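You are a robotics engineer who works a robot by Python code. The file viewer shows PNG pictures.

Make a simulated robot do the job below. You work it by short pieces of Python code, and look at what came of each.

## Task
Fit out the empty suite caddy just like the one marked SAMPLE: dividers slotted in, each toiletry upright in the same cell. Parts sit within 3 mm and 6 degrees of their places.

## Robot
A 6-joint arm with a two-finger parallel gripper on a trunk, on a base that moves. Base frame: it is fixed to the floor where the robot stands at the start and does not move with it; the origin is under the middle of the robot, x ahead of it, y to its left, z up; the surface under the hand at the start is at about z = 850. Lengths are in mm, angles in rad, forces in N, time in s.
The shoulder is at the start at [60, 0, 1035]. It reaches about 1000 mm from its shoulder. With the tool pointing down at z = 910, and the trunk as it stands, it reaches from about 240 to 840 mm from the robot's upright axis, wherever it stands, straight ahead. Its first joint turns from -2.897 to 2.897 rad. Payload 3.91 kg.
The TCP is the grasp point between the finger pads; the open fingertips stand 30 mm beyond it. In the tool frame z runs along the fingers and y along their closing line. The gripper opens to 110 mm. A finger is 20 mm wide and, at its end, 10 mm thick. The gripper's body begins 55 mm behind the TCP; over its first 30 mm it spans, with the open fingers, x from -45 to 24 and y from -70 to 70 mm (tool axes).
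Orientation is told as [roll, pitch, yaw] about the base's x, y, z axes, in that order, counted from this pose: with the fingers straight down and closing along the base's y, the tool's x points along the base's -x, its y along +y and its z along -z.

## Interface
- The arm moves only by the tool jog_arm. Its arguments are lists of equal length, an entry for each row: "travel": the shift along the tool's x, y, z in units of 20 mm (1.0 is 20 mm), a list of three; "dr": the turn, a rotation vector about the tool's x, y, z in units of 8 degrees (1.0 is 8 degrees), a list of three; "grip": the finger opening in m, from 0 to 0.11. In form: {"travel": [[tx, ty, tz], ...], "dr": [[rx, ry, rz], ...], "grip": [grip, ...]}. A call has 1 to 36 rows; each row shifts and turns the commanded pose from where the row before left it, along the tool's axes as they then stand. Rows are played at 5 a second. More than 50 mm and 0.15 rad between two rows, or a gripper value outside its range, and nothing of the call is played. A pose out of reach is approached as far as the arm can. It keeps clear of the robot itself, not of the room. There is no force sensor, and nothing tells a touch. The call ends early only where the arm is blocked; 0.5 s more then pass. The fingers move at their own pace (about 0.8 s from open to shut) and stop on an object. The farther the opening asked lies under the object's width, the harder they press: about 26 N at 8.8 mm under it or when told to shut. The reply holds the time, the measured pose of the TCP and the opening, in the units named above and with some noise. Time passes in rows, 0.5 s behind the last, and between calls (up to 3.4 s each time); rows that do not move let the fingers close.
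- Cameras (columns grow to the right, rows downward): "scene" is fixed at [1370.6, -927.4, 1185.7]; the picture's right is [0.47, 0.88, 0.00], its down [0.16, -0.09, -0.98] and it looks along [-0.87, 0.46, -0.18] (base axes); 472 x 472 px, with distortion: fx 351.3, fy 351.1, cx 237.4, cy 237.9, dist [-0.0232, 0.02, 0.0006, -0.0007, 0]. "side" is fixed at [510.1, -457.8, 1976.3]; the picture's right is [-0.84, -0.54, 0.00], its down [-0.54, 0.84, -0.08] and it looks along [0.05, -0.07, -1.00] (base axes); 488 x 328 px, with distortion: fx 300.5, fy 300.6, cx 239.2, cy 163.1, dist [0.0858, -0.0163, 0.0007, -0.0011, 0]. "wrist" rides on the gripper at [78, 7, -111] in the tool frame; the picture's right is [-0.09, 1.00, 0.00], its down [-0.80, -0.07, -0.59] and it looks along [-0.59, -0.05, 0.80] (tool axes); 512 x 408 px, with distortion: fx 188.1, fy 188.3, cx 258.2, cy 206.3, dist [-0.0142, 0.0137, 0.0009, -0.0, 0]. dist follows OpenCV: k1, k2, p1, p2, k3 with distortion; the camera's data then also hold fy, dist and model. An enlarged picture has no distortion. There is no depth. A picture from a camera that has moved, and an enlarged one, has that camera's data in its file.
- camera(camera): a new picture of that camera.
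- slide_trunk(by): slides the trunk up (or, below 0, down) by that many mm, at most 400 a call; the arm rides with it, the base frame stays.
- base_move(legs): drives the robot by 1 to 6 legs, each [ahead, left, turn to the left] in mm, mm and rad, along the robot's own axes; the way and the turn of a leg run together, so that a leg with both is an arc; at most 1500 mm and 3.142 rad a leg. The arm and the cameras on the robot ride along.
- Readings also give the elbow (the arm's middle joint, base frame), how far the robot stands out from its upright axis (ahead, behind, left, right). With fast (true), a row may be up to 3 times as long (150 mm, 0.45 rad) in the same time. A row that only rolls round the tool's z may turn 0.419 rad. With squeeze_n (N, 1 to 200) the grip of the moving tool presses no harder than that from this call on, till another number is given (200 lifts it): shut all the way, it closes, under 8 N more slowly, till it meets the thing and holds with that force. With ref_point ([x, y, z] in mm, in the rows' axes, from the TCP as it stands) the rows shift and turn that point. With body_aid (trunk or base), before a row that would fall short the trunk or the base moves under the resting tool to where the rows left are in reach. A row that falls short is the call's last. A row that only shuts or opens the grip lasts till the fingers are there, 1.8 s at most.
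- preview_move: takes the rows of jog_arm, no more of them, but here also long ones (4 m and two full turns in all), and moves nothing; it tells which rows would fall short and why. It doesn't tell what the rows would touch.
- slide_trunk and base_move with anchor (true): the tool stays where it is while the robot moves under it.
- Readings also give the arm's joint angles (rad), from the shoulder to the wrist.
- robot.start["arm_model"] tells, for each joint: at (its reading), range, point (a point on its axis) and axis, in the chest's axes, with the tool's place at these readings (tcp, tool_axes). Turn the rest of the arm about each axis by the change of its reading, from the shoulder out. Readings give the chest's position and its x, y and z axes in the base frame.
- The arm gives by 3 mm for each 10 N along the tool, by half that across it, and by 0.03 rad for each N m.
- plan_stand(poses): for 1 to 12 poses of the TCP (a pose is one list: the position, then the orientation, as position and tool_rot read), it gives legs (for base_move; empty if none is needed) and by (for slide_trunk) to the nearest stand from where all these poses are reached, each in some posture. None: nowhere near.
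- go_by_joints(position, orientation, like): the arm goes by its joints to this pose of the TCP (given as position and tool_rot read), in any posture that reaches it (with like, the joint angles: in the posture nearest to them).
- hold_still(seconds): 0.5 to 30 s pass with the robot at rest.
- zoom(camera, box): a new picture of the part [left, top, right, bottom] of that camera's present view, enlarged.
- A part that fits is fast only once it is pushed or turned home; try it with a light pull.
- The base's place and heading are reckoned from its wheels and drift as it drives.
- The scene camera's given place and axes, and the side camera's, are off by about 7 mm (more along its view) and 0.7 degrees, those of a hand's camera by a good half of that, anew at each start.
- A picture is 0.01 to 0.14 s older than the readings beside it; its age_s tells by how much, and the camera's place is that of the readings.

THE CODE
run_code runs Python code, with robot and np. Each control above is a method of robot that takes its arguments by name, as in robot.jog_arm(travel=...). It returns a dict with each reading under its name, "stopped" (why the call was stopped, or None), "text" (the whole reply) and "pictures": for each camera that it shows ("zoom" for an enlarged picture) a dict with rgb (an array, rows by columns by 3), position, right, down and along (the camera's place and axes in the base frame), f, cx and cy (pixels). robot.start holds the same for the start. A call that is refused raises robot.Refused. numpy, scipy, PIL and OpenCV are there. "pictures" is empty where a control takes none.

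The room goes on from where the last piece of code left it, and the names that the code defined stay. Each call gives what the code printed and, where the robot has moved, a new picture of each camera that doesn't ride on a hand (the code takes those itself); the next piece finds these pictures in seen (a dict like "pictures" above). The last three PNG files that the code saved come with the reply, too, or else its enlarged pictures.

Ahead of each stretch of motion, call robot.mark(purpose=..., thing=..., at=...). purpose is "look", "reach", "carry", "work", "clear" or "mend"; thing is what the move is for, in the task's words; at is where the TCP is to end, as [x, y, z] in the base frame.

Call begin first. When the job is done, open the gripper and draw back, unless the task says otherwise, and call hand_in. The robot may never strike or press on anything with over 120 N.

Request:
begin()

```text
The code runs in /workdir/runs/start0.
t: 0.0
position: [565.9, 14.1, 1083.6]
tool_rot: [-0.001, 0.001, -0.001]
gripper_width: 109.9
joint angles: [-0.159, 0.515, 0.0, 1.328, 0.0, 1.3, 0.159]
elbow: [226.4, 26.0, 1437.9]
trunk travel left (down, up): [-450.0, 90.0]
robot x, y, heading: [-1.9, 0.7, 0.003]
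stands out: [612.0, 280.0, 280.0, 280.0]
chest position: [0.1, -0.6, 1035.7]
chest axes: [[1.0, 0.0, -0.0011], [0.0, 1.0, -0.0002], [0.0011, 0.0002, 1.0]]
at 0 s; pictures: scene, side
```

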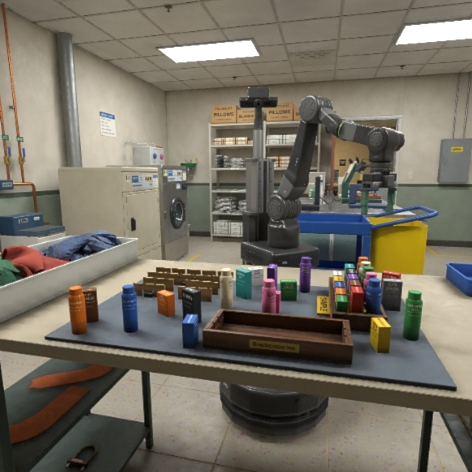

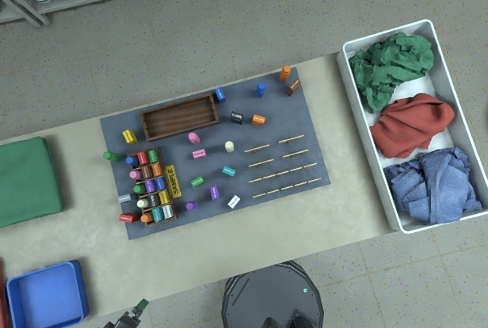

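```python
import numpy as np, cv2
from PIL import Image
print(robot.start.keys())
print(robot.start['arm_model'])
for k,v in robot.start['pictures'].items():
    print(k,{a:b for a,b in v.items() if a!='rgb'})
def save(p,name):
    Image.fromarray(p['rgb']).save(name)
r=robot.zoom(camera='side',box=[90,60,340,250]); p=r['pictures']['zoom']; print(p['rgb'].shape,{a:b for a,b in p.items() if a!='rgb'}); save(p,'a.png')
r=robot.zoom(camera='scene',box=[40,230,460,400]); save(r['pictures']['zoom'],'b.png')
r=robot.camera(camera='wrist'); p=r['pictures']['wrist']; save(p,'c.png');print({a:b for a,b in p.items() if a!='rgb'})
```

```text
dict_keys(['stopped', 'text', 't', 'position', 'tool_rot', 'gripper_width', 'joint angles', 'elbow', 'trunk travel left (down, up)', 'robot x, y, heading', 'stands out', 'chest position', 'chest axes', 'pictures', 'arm_model'])
{'at': [-0.1583, 0.514, 0.0, 1.32785, -0.00017, 1.29975, 0.1583], 'range': [[-2.86234, 2.86234], [-1.46608, 2.05949], [0.0, 0.0], [0.03491, 2.6529], [-2.86234, 2.86234], [-2.00713, 2.00713], [-3.00197, 3.00197]], 'point': [[59.1, -0.1, -179.8], [58.9, -0.2, 0.2], [121.4, 9.8, 112.6], [224.2, 26.2, 399.4], [320.7, 41.6, 320.5], [563.9, 14.5, 255.2], [564.0, 14.6, 185.2]], 'axis': [[0.0011, 0.0002, -1.0], [-0.1576, 0.9875, 0.0], [0.0, 0.0, 0.0], [-0.1576, 0.9875, 0.0], [0.9517, 0.1519, -0.2667], [-0.1577, 0.9875, -0.0001], [0.0011, 0.0001, -1.0]], 'slides': [False, False, False, False, False, False, False], 'tcp': [564.2, 14.6, 50.2], 'tool_axes': [[-1.0, 0.0, -0.0011], [0.0, 1.0, 0.0001], [0.0011, 0.0001, -1.0]]}
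scene {'position': array([1370.6, -927.4, 1185.7]), 'right': array([0.4702, 0.8826, 0.    ]), 'down': array([ 0.1615, -0.0861, -0.9831]), 'along': array([-0.8677,  0.4622, -0.183 ]), 'f': 351.3, 'cx': 237.4, 'cy': 237.9, 'fy': 351.1, 'dist': array([-0.0232,  0.02  ,  0.0006, -0.0007,  0.    ]), 'model': 'radial', 'age_s': 0.115}
wrist {'position': array([ 488.9,   21.7, 1197.2]), 'right': array([ 0.0885,  0.9961, -0.0013]), 'down': array([ 0.8015, -0.0704,  0.5937]), 'along': array([ 0.5913, -0.0537, -0.8046]), 'f': 188.1, 'cx': 258.2, 'cy': 206.3, 'fy': 188.3, 'dist': array([-0.0142,  0.0137,  0.0009, -0.    ,  0.    ]), 'model': 'radial', 'age_s': 0.11}
side {'position': array([ 510.1, -457.8, 1976.3]), 'right': array([-0.8397, -0.5431,  0.    ]), 'down': array([-0.5412,  0.8368, -0.0837]), 'along': array([ 0.0454, -0.0702, -0.9965]), 'f': 300.5, 'cx': 239.2, 'cy': 163.1, 'fy': 300.6, 'dist': array([ 0.0858, -0.0163,  0.0007, -0.0011,  0.    ]), 'model': 'radial', 'age_s': 0.13}
(327, 488, 3) {'position': array([ 510.1, -457.8, 1976.3]), 'right': array([-0.8397, -0.5431,  0.    ]), 'down': array([-0.5412,  0.8368, -0.0837]), 'along': array([ 0.0454, -0.0702, -0.9965]), 'f': 522.7, 'cx': 284.0, 'cy': 177.4, 'age_s': 0.13}
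{'position': array([ 488.9,   21.7, 1197.2]), 'right': array([ 0.0885,  0.9961, -0.0013]), 'down': array([ 0.8015, -0.0704,  0.5937]), 'along': array([ 0.5913, -0.0537, -0.8046]), 'f': 188.1, 'cx': 258.2, 'cy': 206.3, 'fy': 188.3, 'dist': array([-0.0142,  0.0137,  0.0009, -0.    ,  0.    ]), 'model': 'radial', 'age_s': 0.11}
at 0 s; pictures: a.png, b.png, c.png
```

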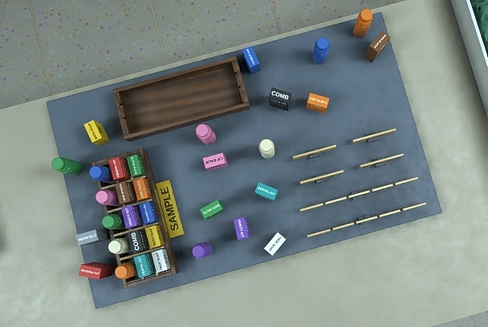

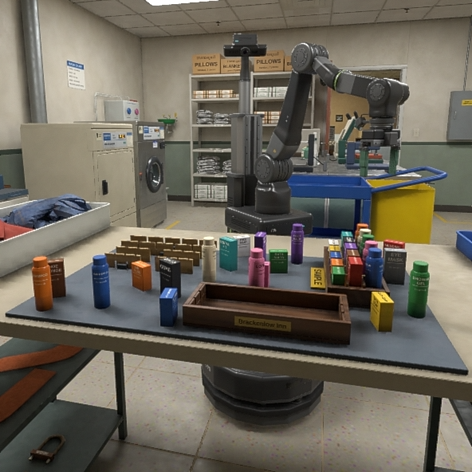

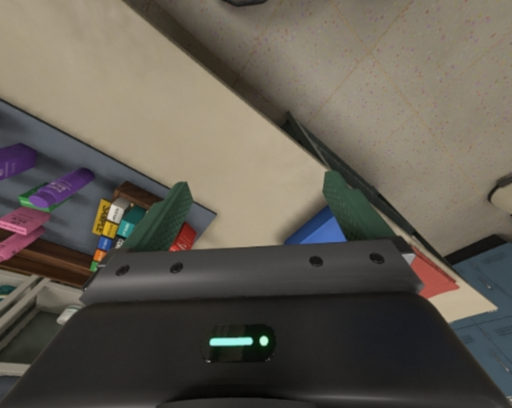

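```python
def zoom(cam,box):
    r=robot.zoom(camera=cam,box=box); return r['pictures']['zoom']
def up(img,s): return np.array(Image.fromarray(img).resize((int(img.shape[1]*s),int(img.shape[0]*s)),Image.LANCZOS))
def sv(img,name,s=1): Image.fromarray(up(img,s) if s!=1 else img).save(name)
z1=zoom('side',[100,140,215,230]); sv(z1['rgb'],'a.png',2.4)
z2=zoom('side',[130,80,230,150]); sv(z2['rgb'],'b.png',2.4)
z3=zoom('side',[235,128,330,205]); sv(z3['rgb'],'c.png',2.4)
for z in (z1,z2,z3): print(z['f'],z['cx'],z['cy'])
```

```text
1098.2 537.5 84.3
1413.3 519.2 388.4
1281.5 60.7 149.2
at 0 s; pictures: a.png, b.png, c.png
```

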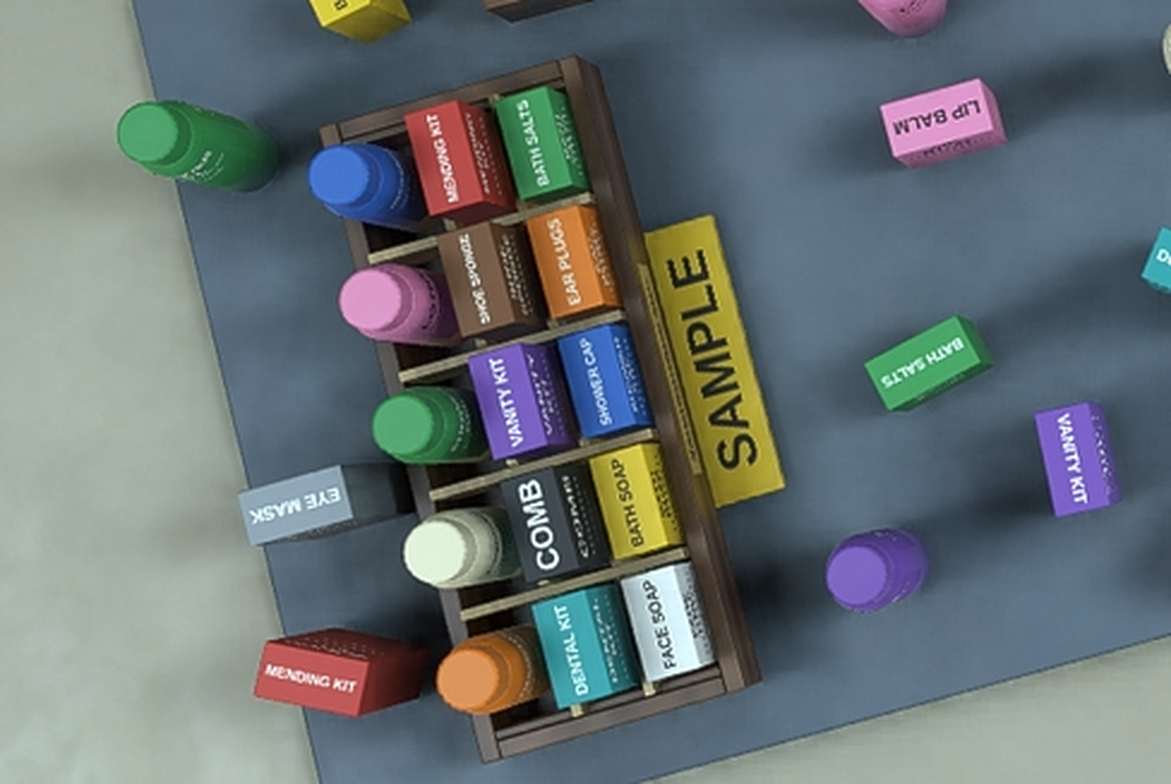

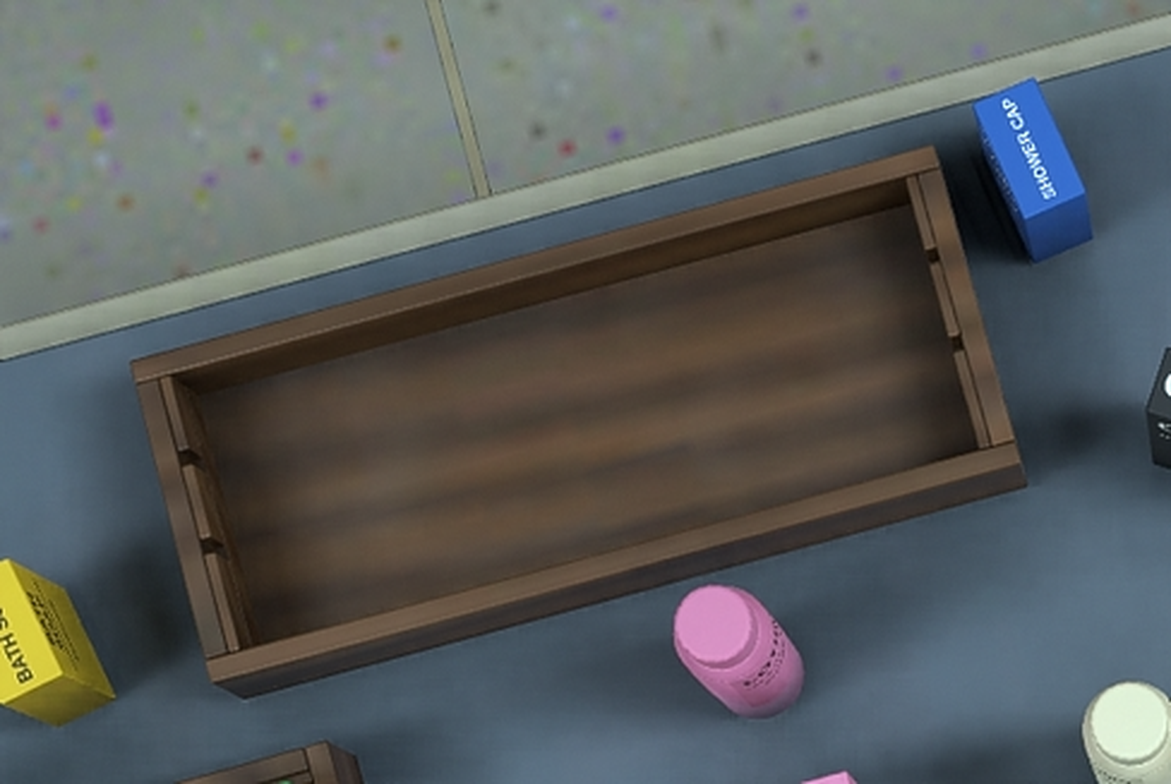

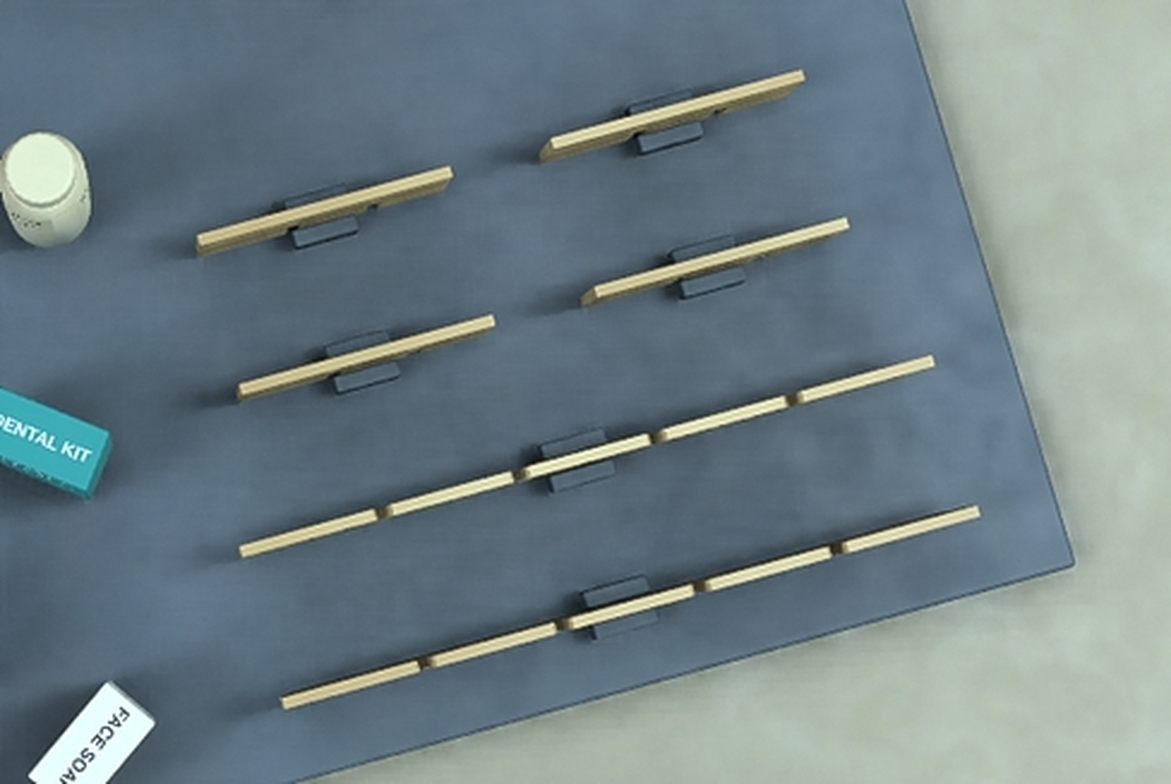

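```python
s1=zoom('scene',[305,240,425,360]); sv(s1['rgb'],'a.png',2.2)
s2=zoom('scene',[195,240,360,385]); sv(s2['rgb'],'b.png',2.2)
s3=zoom('scene',[125,240,235,350]); sv(s3['rgb'],'c.png',2.2)
for z in (s1,s2,s3): print(z['f'],z['cx'],z['cy'])
```

```text
1367.3 -263.5 -7.2
1000.0 120.9 22.4
1502.5 482.0 -9.2
at 0 s; pictures: a.png, b.png, c.png
```

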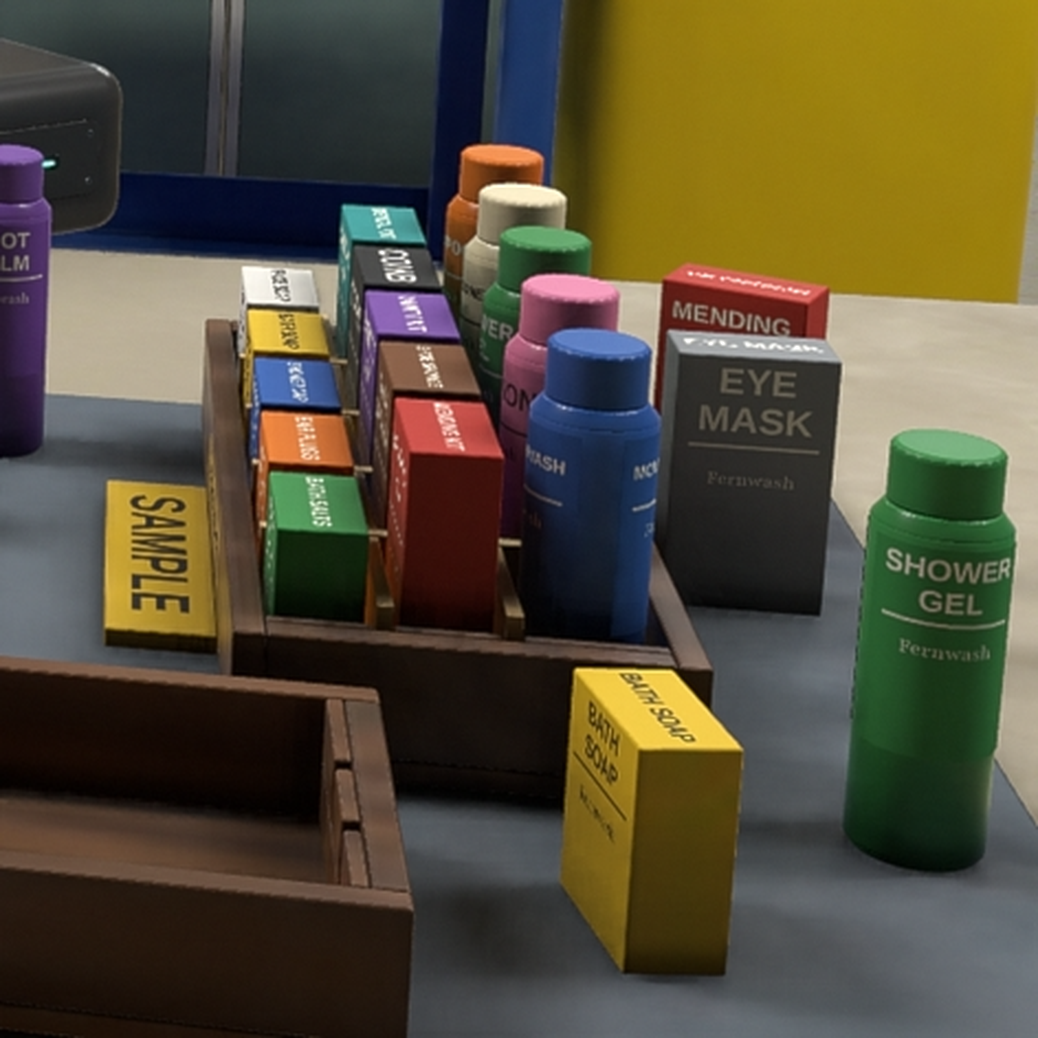

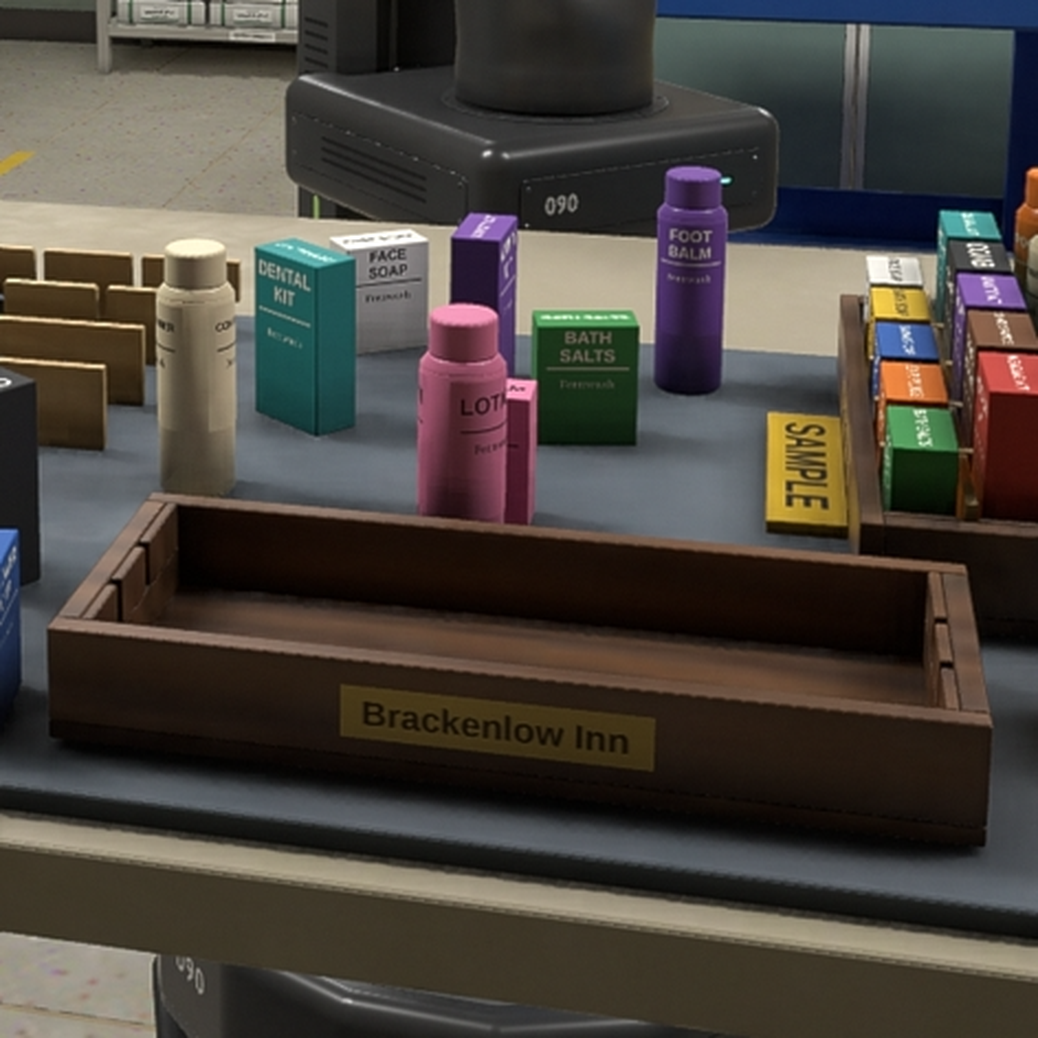

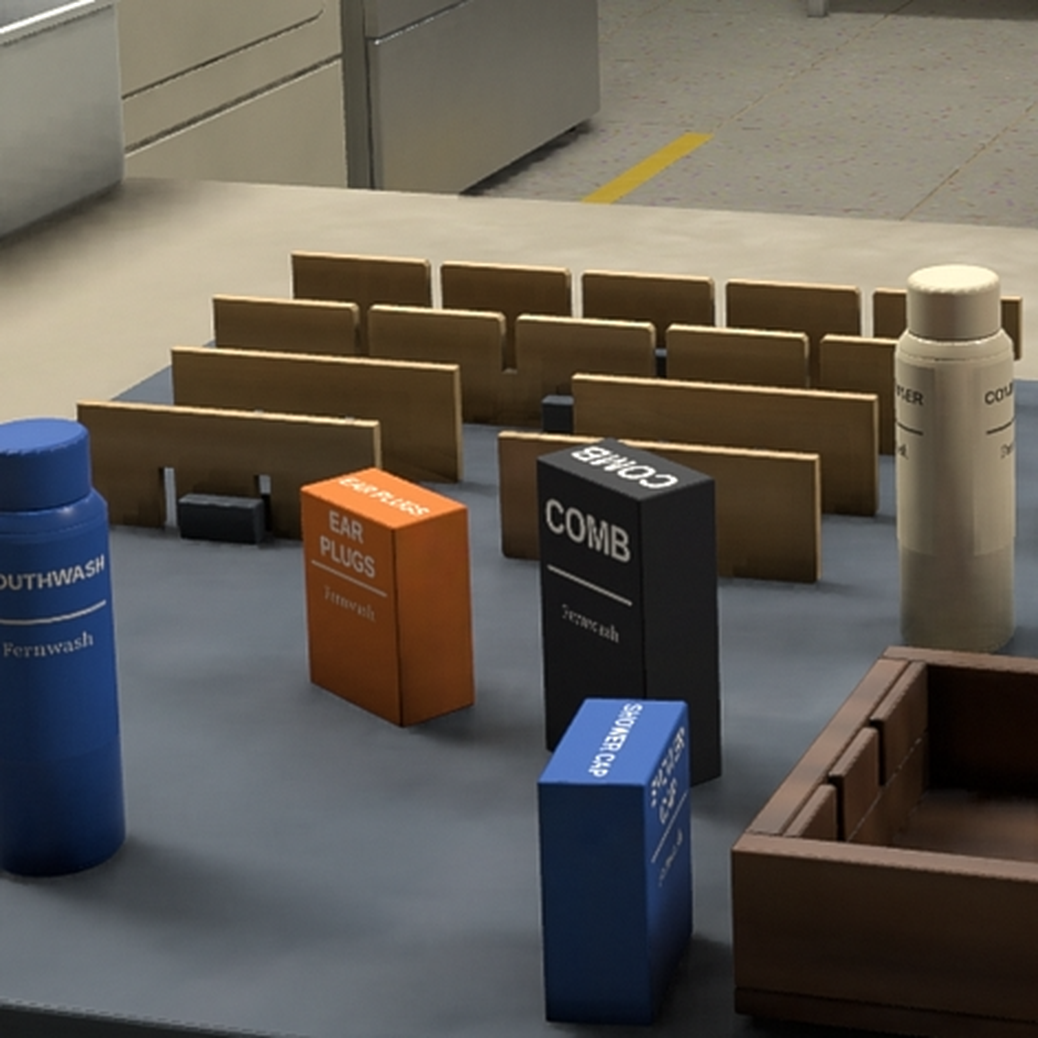

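```python
import pickle
from scipy.spatial.transform import Rotation as Rot
def ray(p,u,v):
    if 'dist' in p and p['dist'] is not None:
        K=np.array([[p['f'],0,p['cx']],[0,p.get('fy',p['f']),p['cy']],[0,0,1.]])
        x,y=cv2.undistortPoints(np.array([[[u,v]]],float),K,np.array(p['dist'],float))[0,0]
    else:
        x=(u-p['cx'])/p['f']; y=(v-p['cy'])/p['f']
    d=x*np.array(p['right'])+y*np.array(p['down'])+np.array(p['along'])
    return np.array(p['position'],float),d/np.linalg.norm(d)
def onz(p,u,v,z):
    o,d=ray(p,u,v); return o+d*(z-o[2])/d[2]
def tri(rs):
    A=np.zeros((3,3));b=np.zeros(3)
    for o,d in rs:
        M=np.eye(3)-np.outer(d,d);A+=M;b+=M@o
    X=np.linalg.solve(A,b)
    return X,[np.linalg.norm(np.cross(X-o,d)) for o,d in rs]
def U(u,s): return (u+0.5)/s-0.5
np.set_printoptions(precision=2,suppress=True,linewidth=160)
# caddy top corners
for (a,b),(c,d) in [((132,362),(991,714)),((934,147),(48,622)),((1015,443),(154,493)),((207,660),(966,564))]:
    print(tri([ray(z2,U(a,2.4),U(b,2.4)),ray(s2,U(c,2.2),U(d,2.2))]))
S=robot.start['pictures']['side']
for uv in [(100,316),(396,231),(0,141),(336,53),(101,118),(296,68),(331,183),(129,239)]:
    print(uv,onz(S,*uv,850))
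q=zoom('scene',[190,80,420,310]); sv(q['rgb'],'a.png',2.2)
q=zoom('scene',[120,290,470,472]); sv(q['rgb'],'b.png',2.2)
q=zoom('side',[170,220,340,328]); sv(q['rgb'],'c.png',2.2)
```

```text
(array([ 966.88, -490.9 ,  894.85]), [np.float64(3.739399051205913), np.float64(3.739399051205972)])
(array([ 786.16, -693.48,  892.39]), [np.float64(1.8353701013066555), np.float64(1.8353701013065402)])
(array([ 710.51, -624.04,  893.85]), [np.float64(3.355961574938673), np.float64(3.3559615749388634)])
(array([ 891.04, -423.38,  895.35]), [np.float64(3.749767107530406), np.float64(3.7497671075303947)])
(100, 316) [678.23 174.86 850.  ]
(396, 231) [ -46.95 -638.36  850.  ]
(0, 141) [1331.14 -135.34  850.  ]
(336, 53) [  480.1  -1091.31   850.  ]
(101, 118) [1086.68 -398.96  850.  ]
(296, 68) [ 577.08 -961.59  850.  ]
(331, 183) [ 234.91 -660.13  850.  ]
(129, 239) [746.73 -88.91 850.  ]
at 0 s; pictures: a.png, b.png, c.png
```

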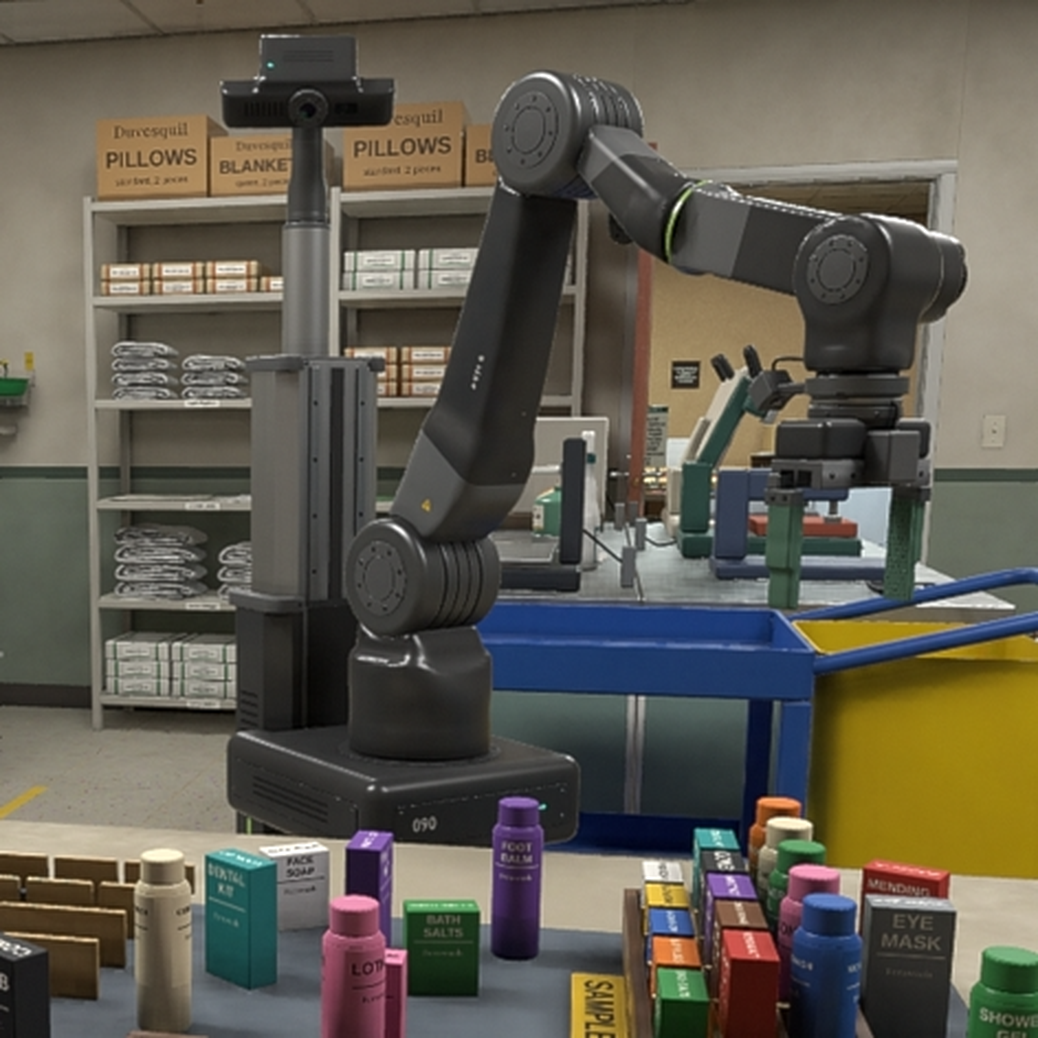

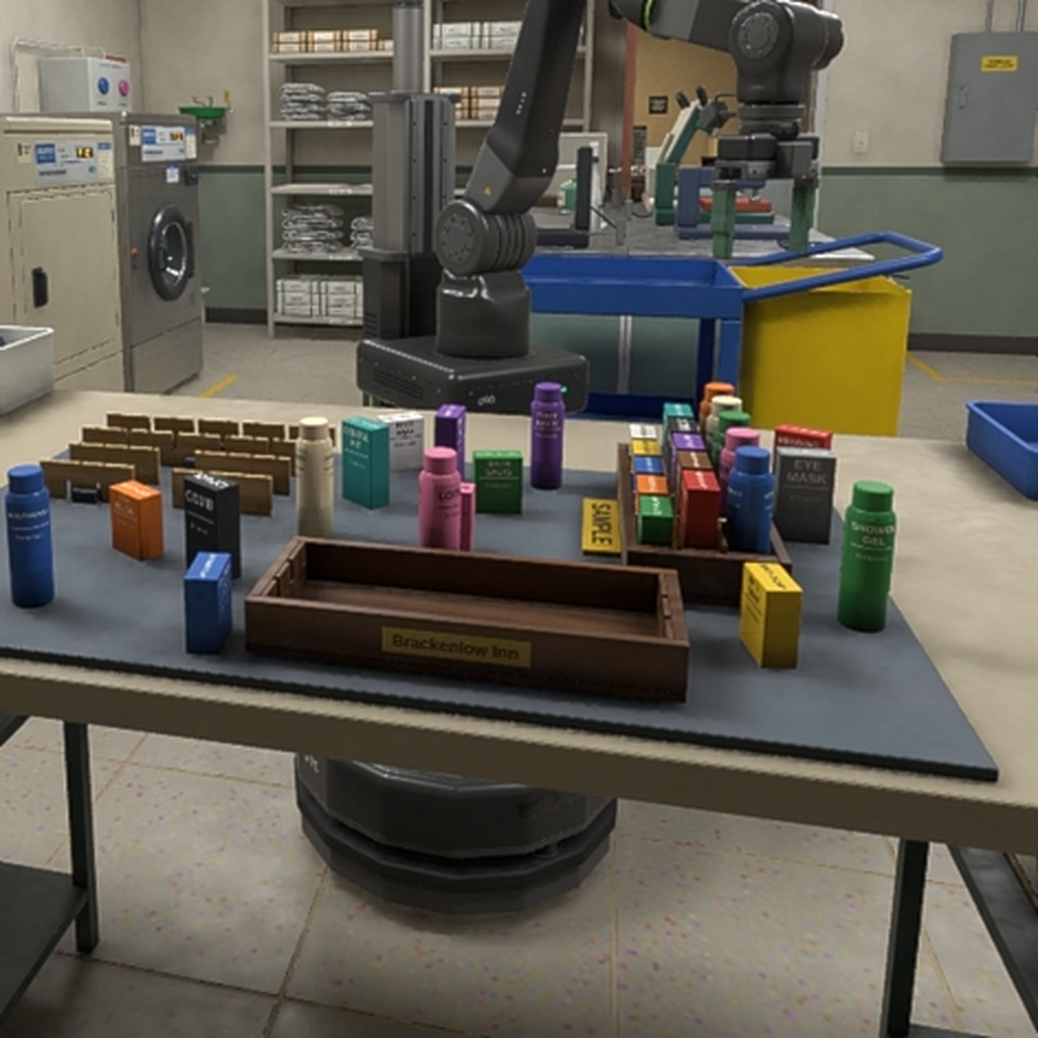

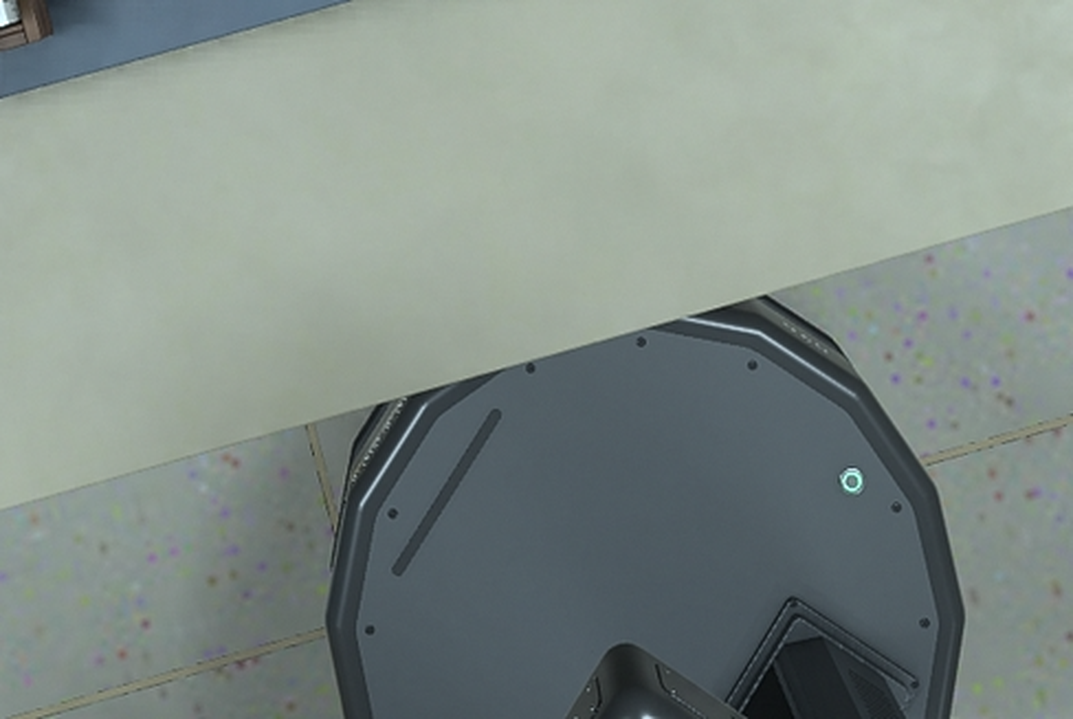

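```python
qa=zoom('scene',[235,232,325,277]); sv(qa['rgb'],'a.png',2.2)
qb=zoom('side',[230,275,330,328]); sv(qb['rgb'],'b.png',2.2)
qc=zoom('scene',[400,340,472,412]); sv(qc['rgb'],'c.png',2.2)
yaw=np.radians(-41.7)
for P in ([[940,-500,880,0,0,yaw+np.pi/2]],[[940,-500,880,0,0,yaw+np.pi/2],[610,-900,920,0,0,yaw],[975,-305,920,0,0,yaw],[360,-560,880,0,0,yaw+np.pi/2]]):
    r=robot.plan_stand(poses=P); print(r['text'])
```

```text
legs: [[375.0, -150.0, 0.0]]
by: -100.0
legs: [[300.0, -300.0, 0.0], [0.0, 0.0, -0.262]]
by: -100.0
at 0 s; pictures: scene, side, a.png, b.png, c.png
```

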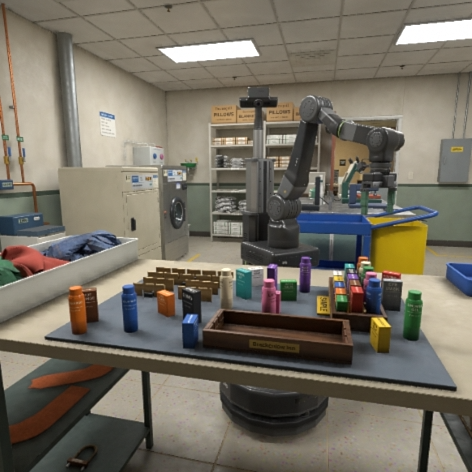

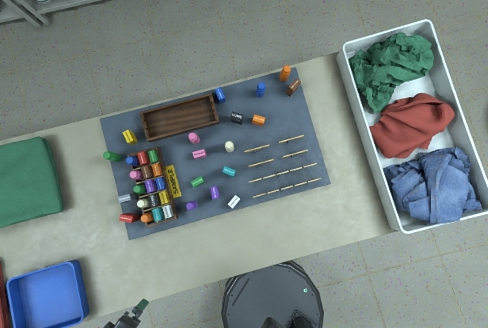

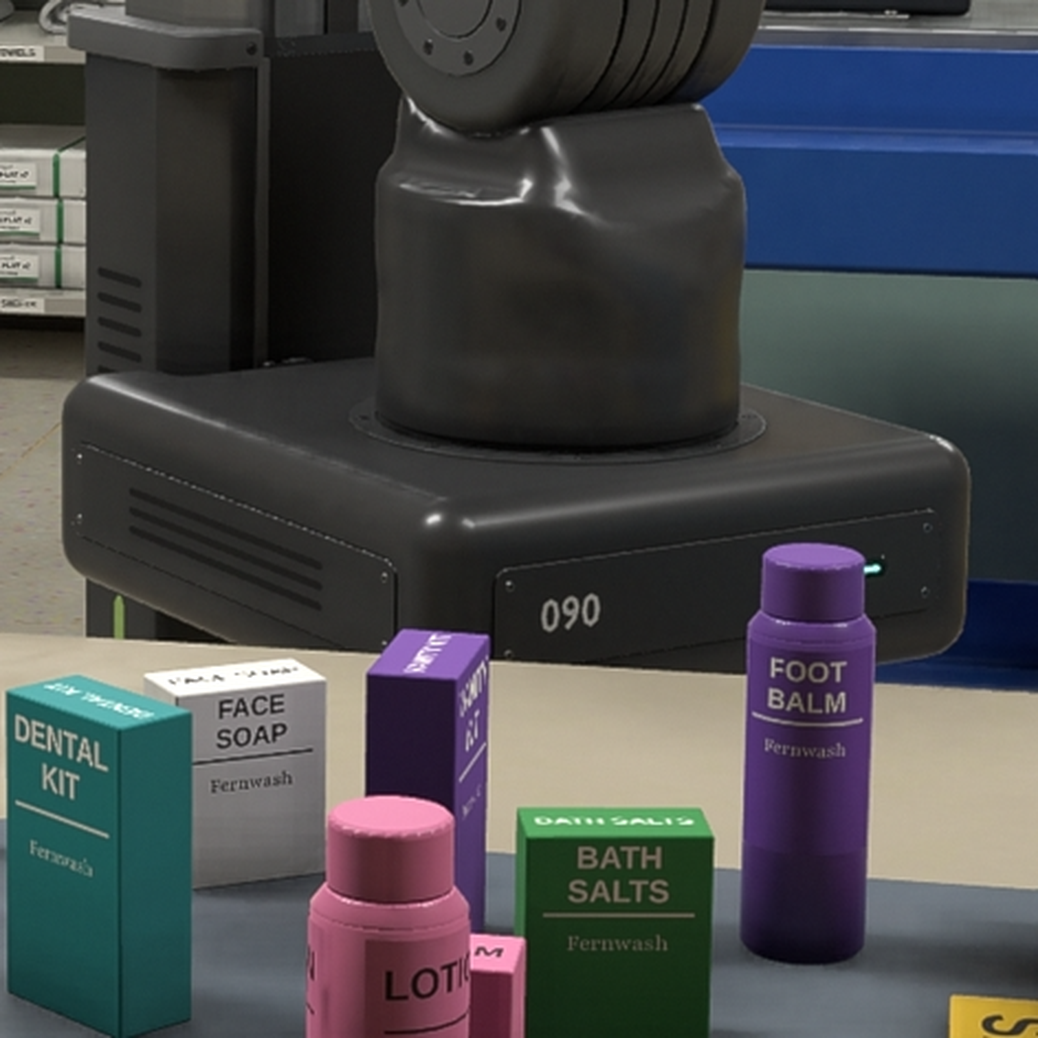

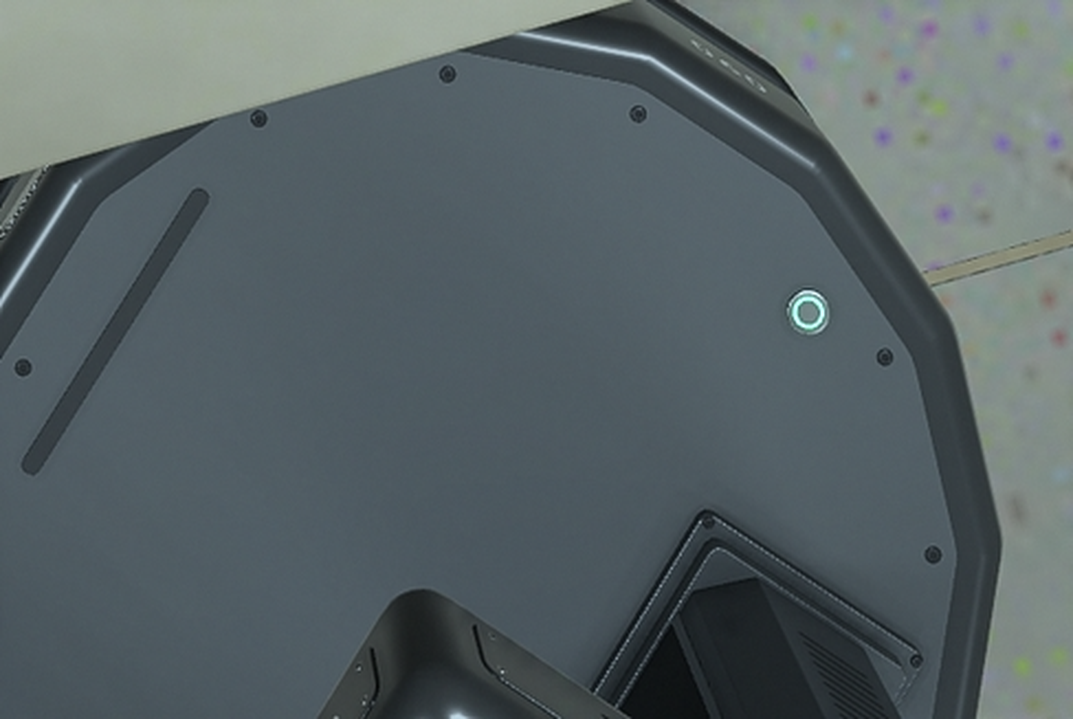

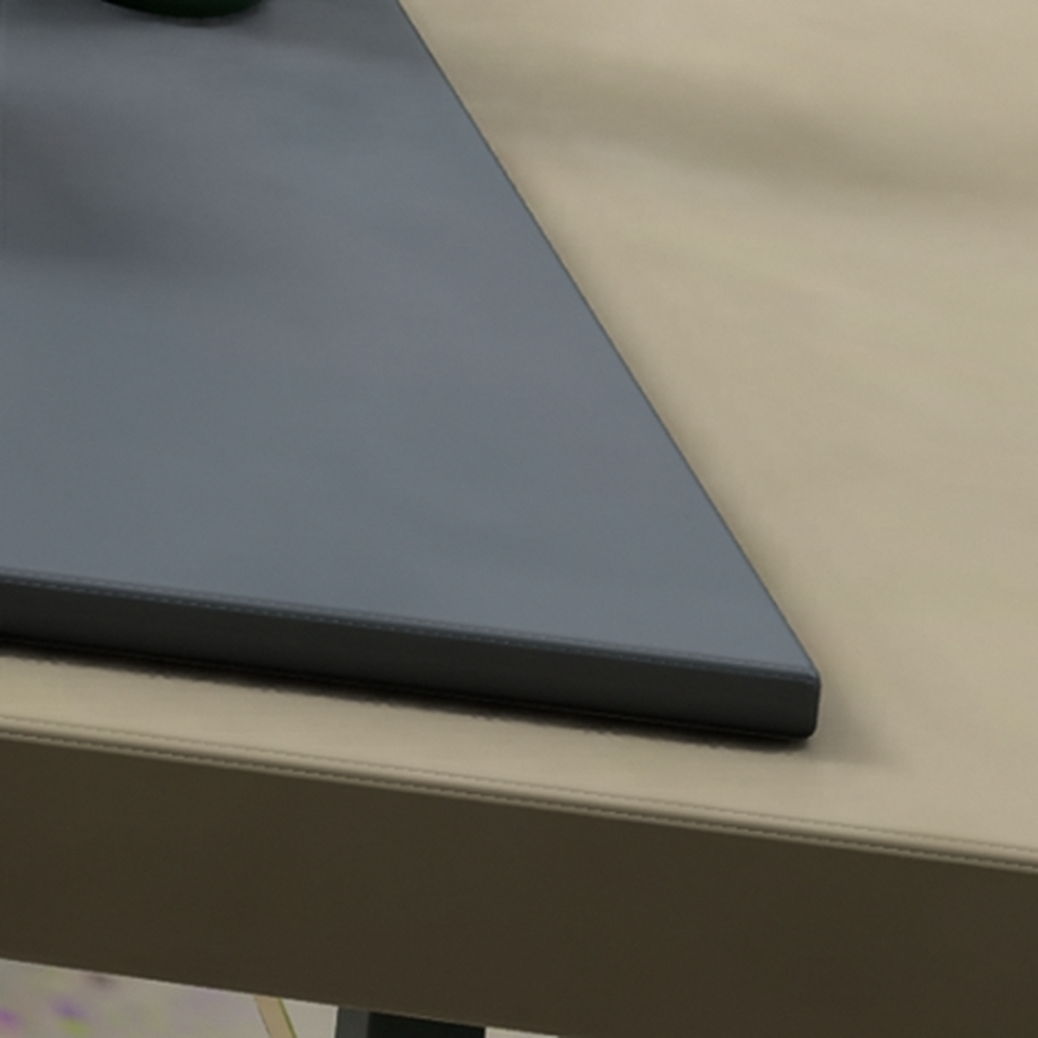

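```python
def onplane(p,u,v,n,c):
    o,d=ray(p,u,v); n=np.array(n,float); return o+d*(c-n@o)/(n@d)
# platform
print(tri([ray(qa,U(445,2.2),U(505,2.2)),ray(qb,U(420,2.2),U(590,2.2))]))
for uv in [(445,500),(950,437),(85,376),(560,448),(560,458)]:
    print(uv,onz(qa,U(uv[0],2.2),U(uv[1],2.2),855))
for uv in [(420,590),(322,715),(590,692)]:
    print(uv,onz(qb,U(uv[0],2.2),U(uv[1],2.2),855))
for uv in [(960,640),(900,663),(968,480),(930,527),(928,592)]:
    for xx in (160,180): print(uv,onplane(qa,U(uv[0],2.2),U(uv[1],2.2),[1,0,0],xx))
qd=zoom('side',[85,105,125,135]); sv(qd['rgb'],'a.png',2)
qe=zoom('scene',[0,330,170,472]); sv(qe['rgb'],'b.png',2)
qf=zoom('scene',[0,255,140,395]); sv(qf['rgb'],'c.png',2.2)
```

```text
(array([ 182.22, -132.49,  855.62]), [np.float64(7.576623727030056), np.float64(7.576623727030086)])
(445, 500) [ 175.3  -118.73  855.  ]
(950, 437) [176.64 116.43 855.  ]
(85, 376) [ -89.24 -122.5   855.  ]
(560, 448) [121.7  -29.73 855.  ]
(560, 458) [136.46 -40.22 855.  ]
(420, 590) [ 178.09 -138.81  855.  ]
(322, 715) [183.91 -87.99 855.  ]
(590, 692) [ 113.91 -141.9   855.  ]
(960, 640) [160.   140.64 766.29]
(960, 640) [180.   122.99 773.21]
(900, 663) [160.   110.22 760.67]
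(900, 663) [180.    93.07 767.69]
(968, 480) [160.   141.18 831.88]
(968, 480) [180.   123.52 837.73]
(930, 527) [160.   122.68 814.76]
(930, 527) [180.   105.33 820.89]
(928, 592) [160.   123.05 788.19]
(928, 592) [180.   105.7  794.76]
at 0 s; pictures: a.png, b.png, c.png
```

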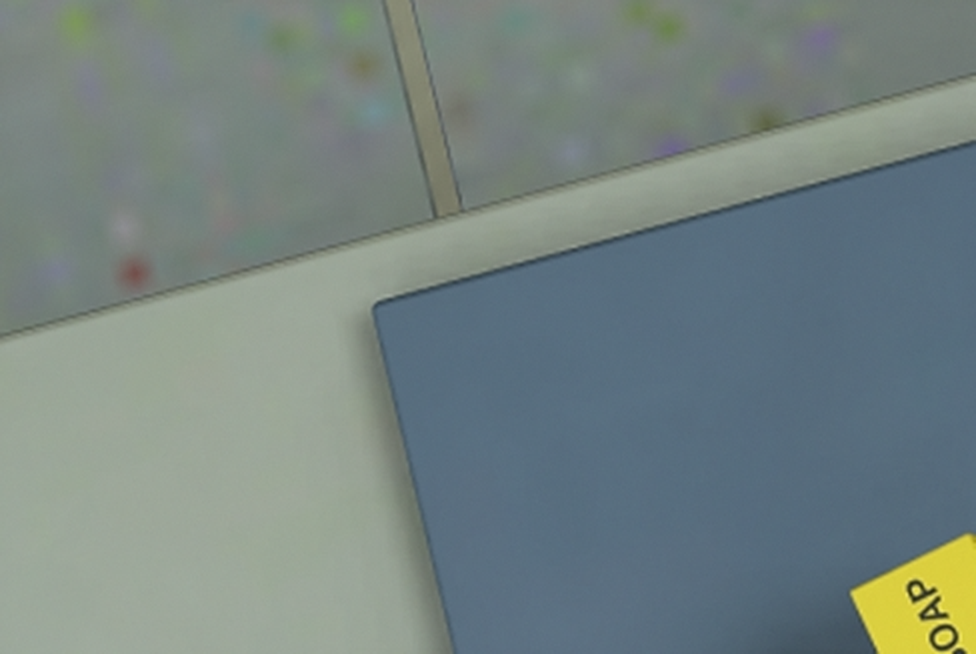

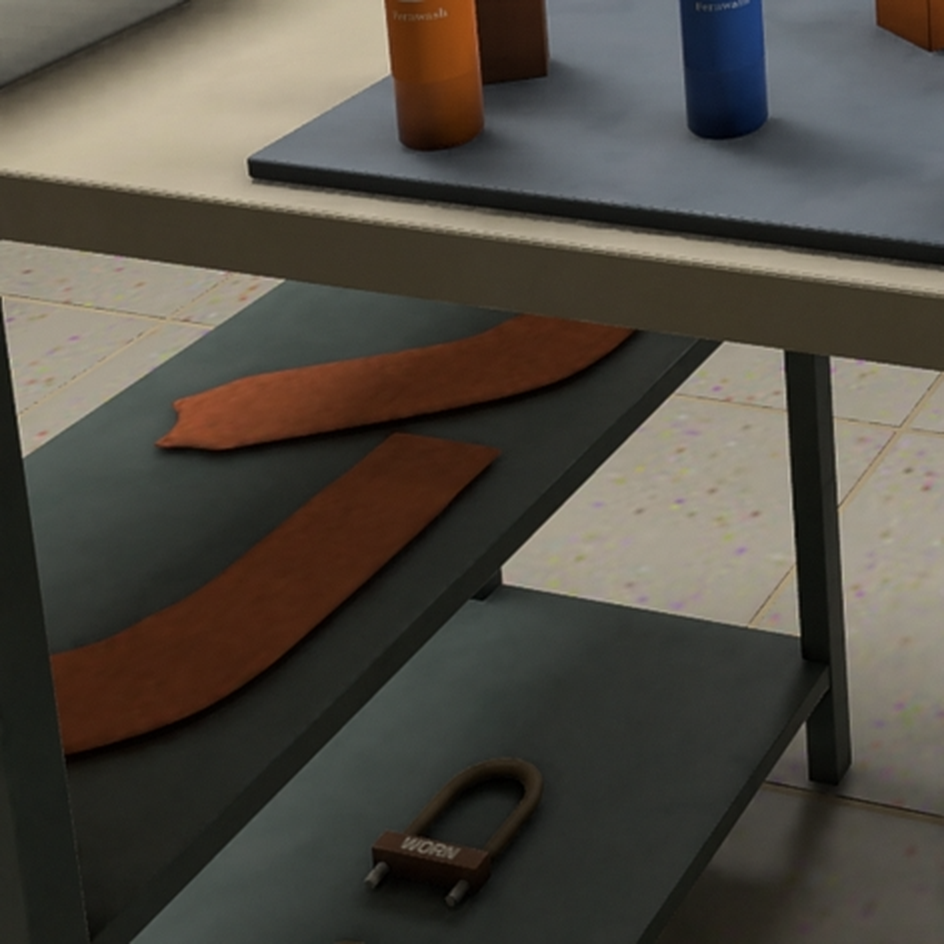

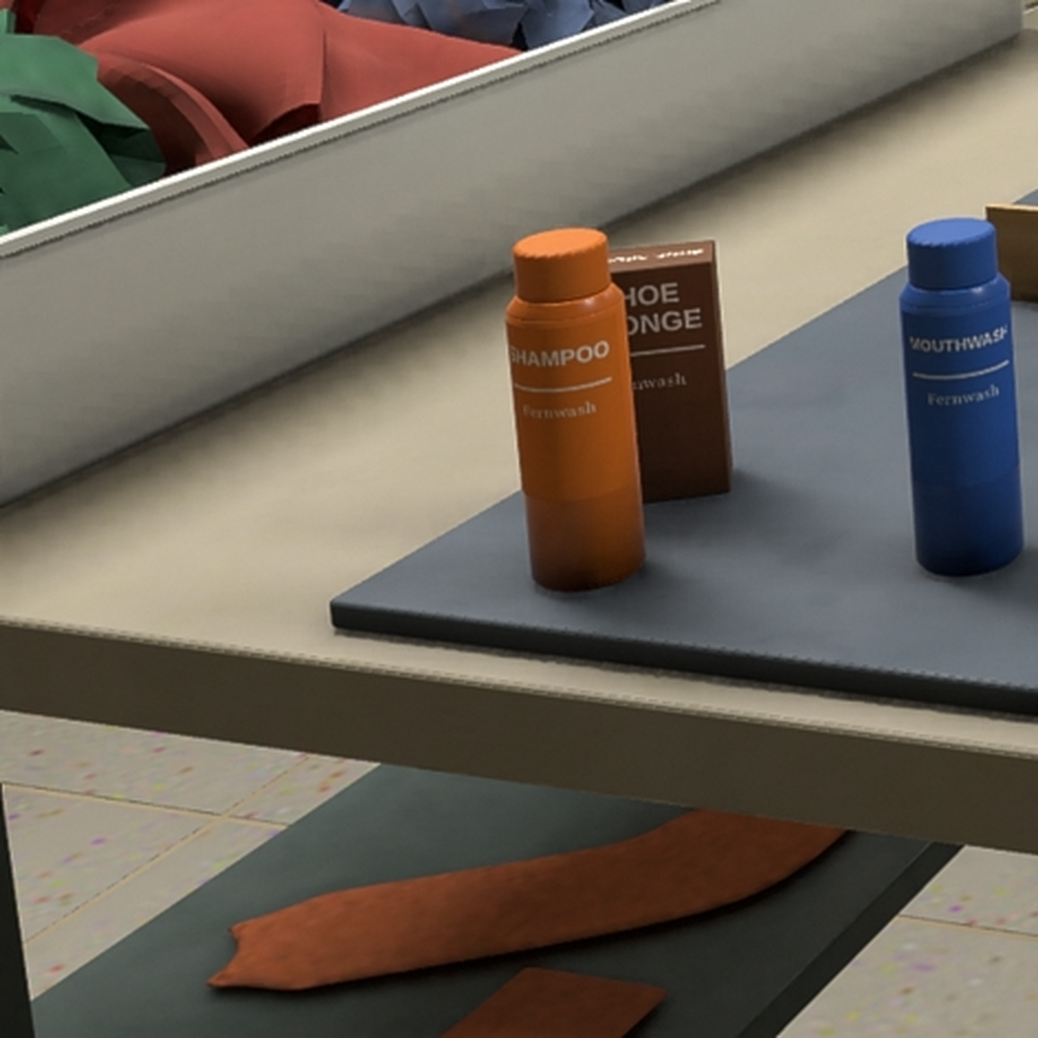

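```python
def proj(p,X):
    X=np.atleast_2d(X)-np.array(p['position'],float)
    R=np.array([p['right'],p['down'],p['along']],float)
    c=X@R.T; x=c[:,0]/c[:,2]; y=c[:,1]/c[:,2]
    if p.get('dist') is not None:
        k1,k2,p1,p2,k3=p['dist']; r2=x*x+y*y; k=1+k1*r2+k2*r2*r2+k3*r2**3
        x,y=x*k+2*p1*x*y+p2*(r2+2*x*x), y*k+p1*(r2+2*y*y)+2*p2*x*y
    return np.c_[p['f']*x+p['cx'],p.get('fy',p['f'])*y+p['cy']]
def mosaic(cam,box,scale=6):
    """undistorted mosaic of box (raw px) with focal = scale*f"""
    base=robot.camera(camera=cam)['pictures'][cam]
    H,W=base['rgb'].shape[:2]
    F=base['f']*scale
    l,t,r_,b=box
    cx=(base['cx']-l)*scale; cy=(base['cy']-t)*scale
    OW,OH=int((r_-l)*scale),int((b-t)*scale)
    acc=np.zeros((OH,OW,3),np.float32); wt=np.zeros((OH,OW),np.float32)
    tw,th=W/scale,H/scale
    nx=max(1,int(np.ceil((r_-l-tw)/(tw*.85)))+1); ny=max(1,int(np.ceil((b-t-th)/(th*.85)))+1)
    ps=[]
    for x0 in (np.linspace(l,r_-tw,nx) if nx>1 else [(l+r_-tw)/2]):
        for y0 in (np.linspace(t,b-th,ny) if ny>1 else [(t+b-th)/2]):
            x0=min(max(x0,0),W-tw); y0=min(max(y0,0),H-th)
            z=zoom(cam,[float(x0),float(y0),float(x0+tw),float(y0+th)]); ps.append(z)
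            s=F/z['f']
            M=np.array([[s,0,cx-s*z['cx']],[0,s,cy-s*z['cy']]])
            h,w=z['rgb'].shape[:2]
            wy=np.minimum(np.arange(h)+1,h-np.arange(h)); wx=np.minimum(np.arange(w)+1,w-np.arange(w))
            ww=np.minimum(np.minimum.outer(wy,wx),20).astype(np.float32)**2
            im=cv2.warpAffine(z['rgb'].astype(np.float32),M,(OW,OH),flags=cv2.INTER_CUBIC,borderMode=cv2.BORDER_REPLICATE)
            w2=cv2.warpAffine(ww,M,(OW,OH))
            acc+=im*w2[...,None]; wt+=w2
    img=np.clip(acc/np.maximum(wt,1e-6)[...,None],0,255).astype(np.uint8)
    return dict(rgb=img,position=np.mean([z['position'] for z in ps],0),right=np.mean([z['right'] for z in ps],0),down=np.mean([z['down'] for z in ps],0),along=np.mean([z['along'] for z in ps],0),f=F,cx=cx,cy=cy)
import time
t0=time.time()
MS0=mosaic('side',[92,55,340,248]); MC0=mosaic('scene',[35,245,465,400]); print(time.time()-t0, MS0['rgb'].shape,MC0['rgb'].shape)
sv(MS0['rgb'],'a.png'); sv(MC0['rgb'],'b.png')
pickle.dump((MS0,MC0),open('m0.pkl','wb'))
r=robot.camera(camera='wrist'); print(r['text']); r=robot.camera(camera='wrist'); print(r['text'], r.keys())
```

```text
42.52409100532532 (1158, 1488, 3) (930, 2580, 3)
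taken
taken dict_keys(['stopped', 'text', 'taken', 'pictures'])
at 0 s; pictures: a.png
```

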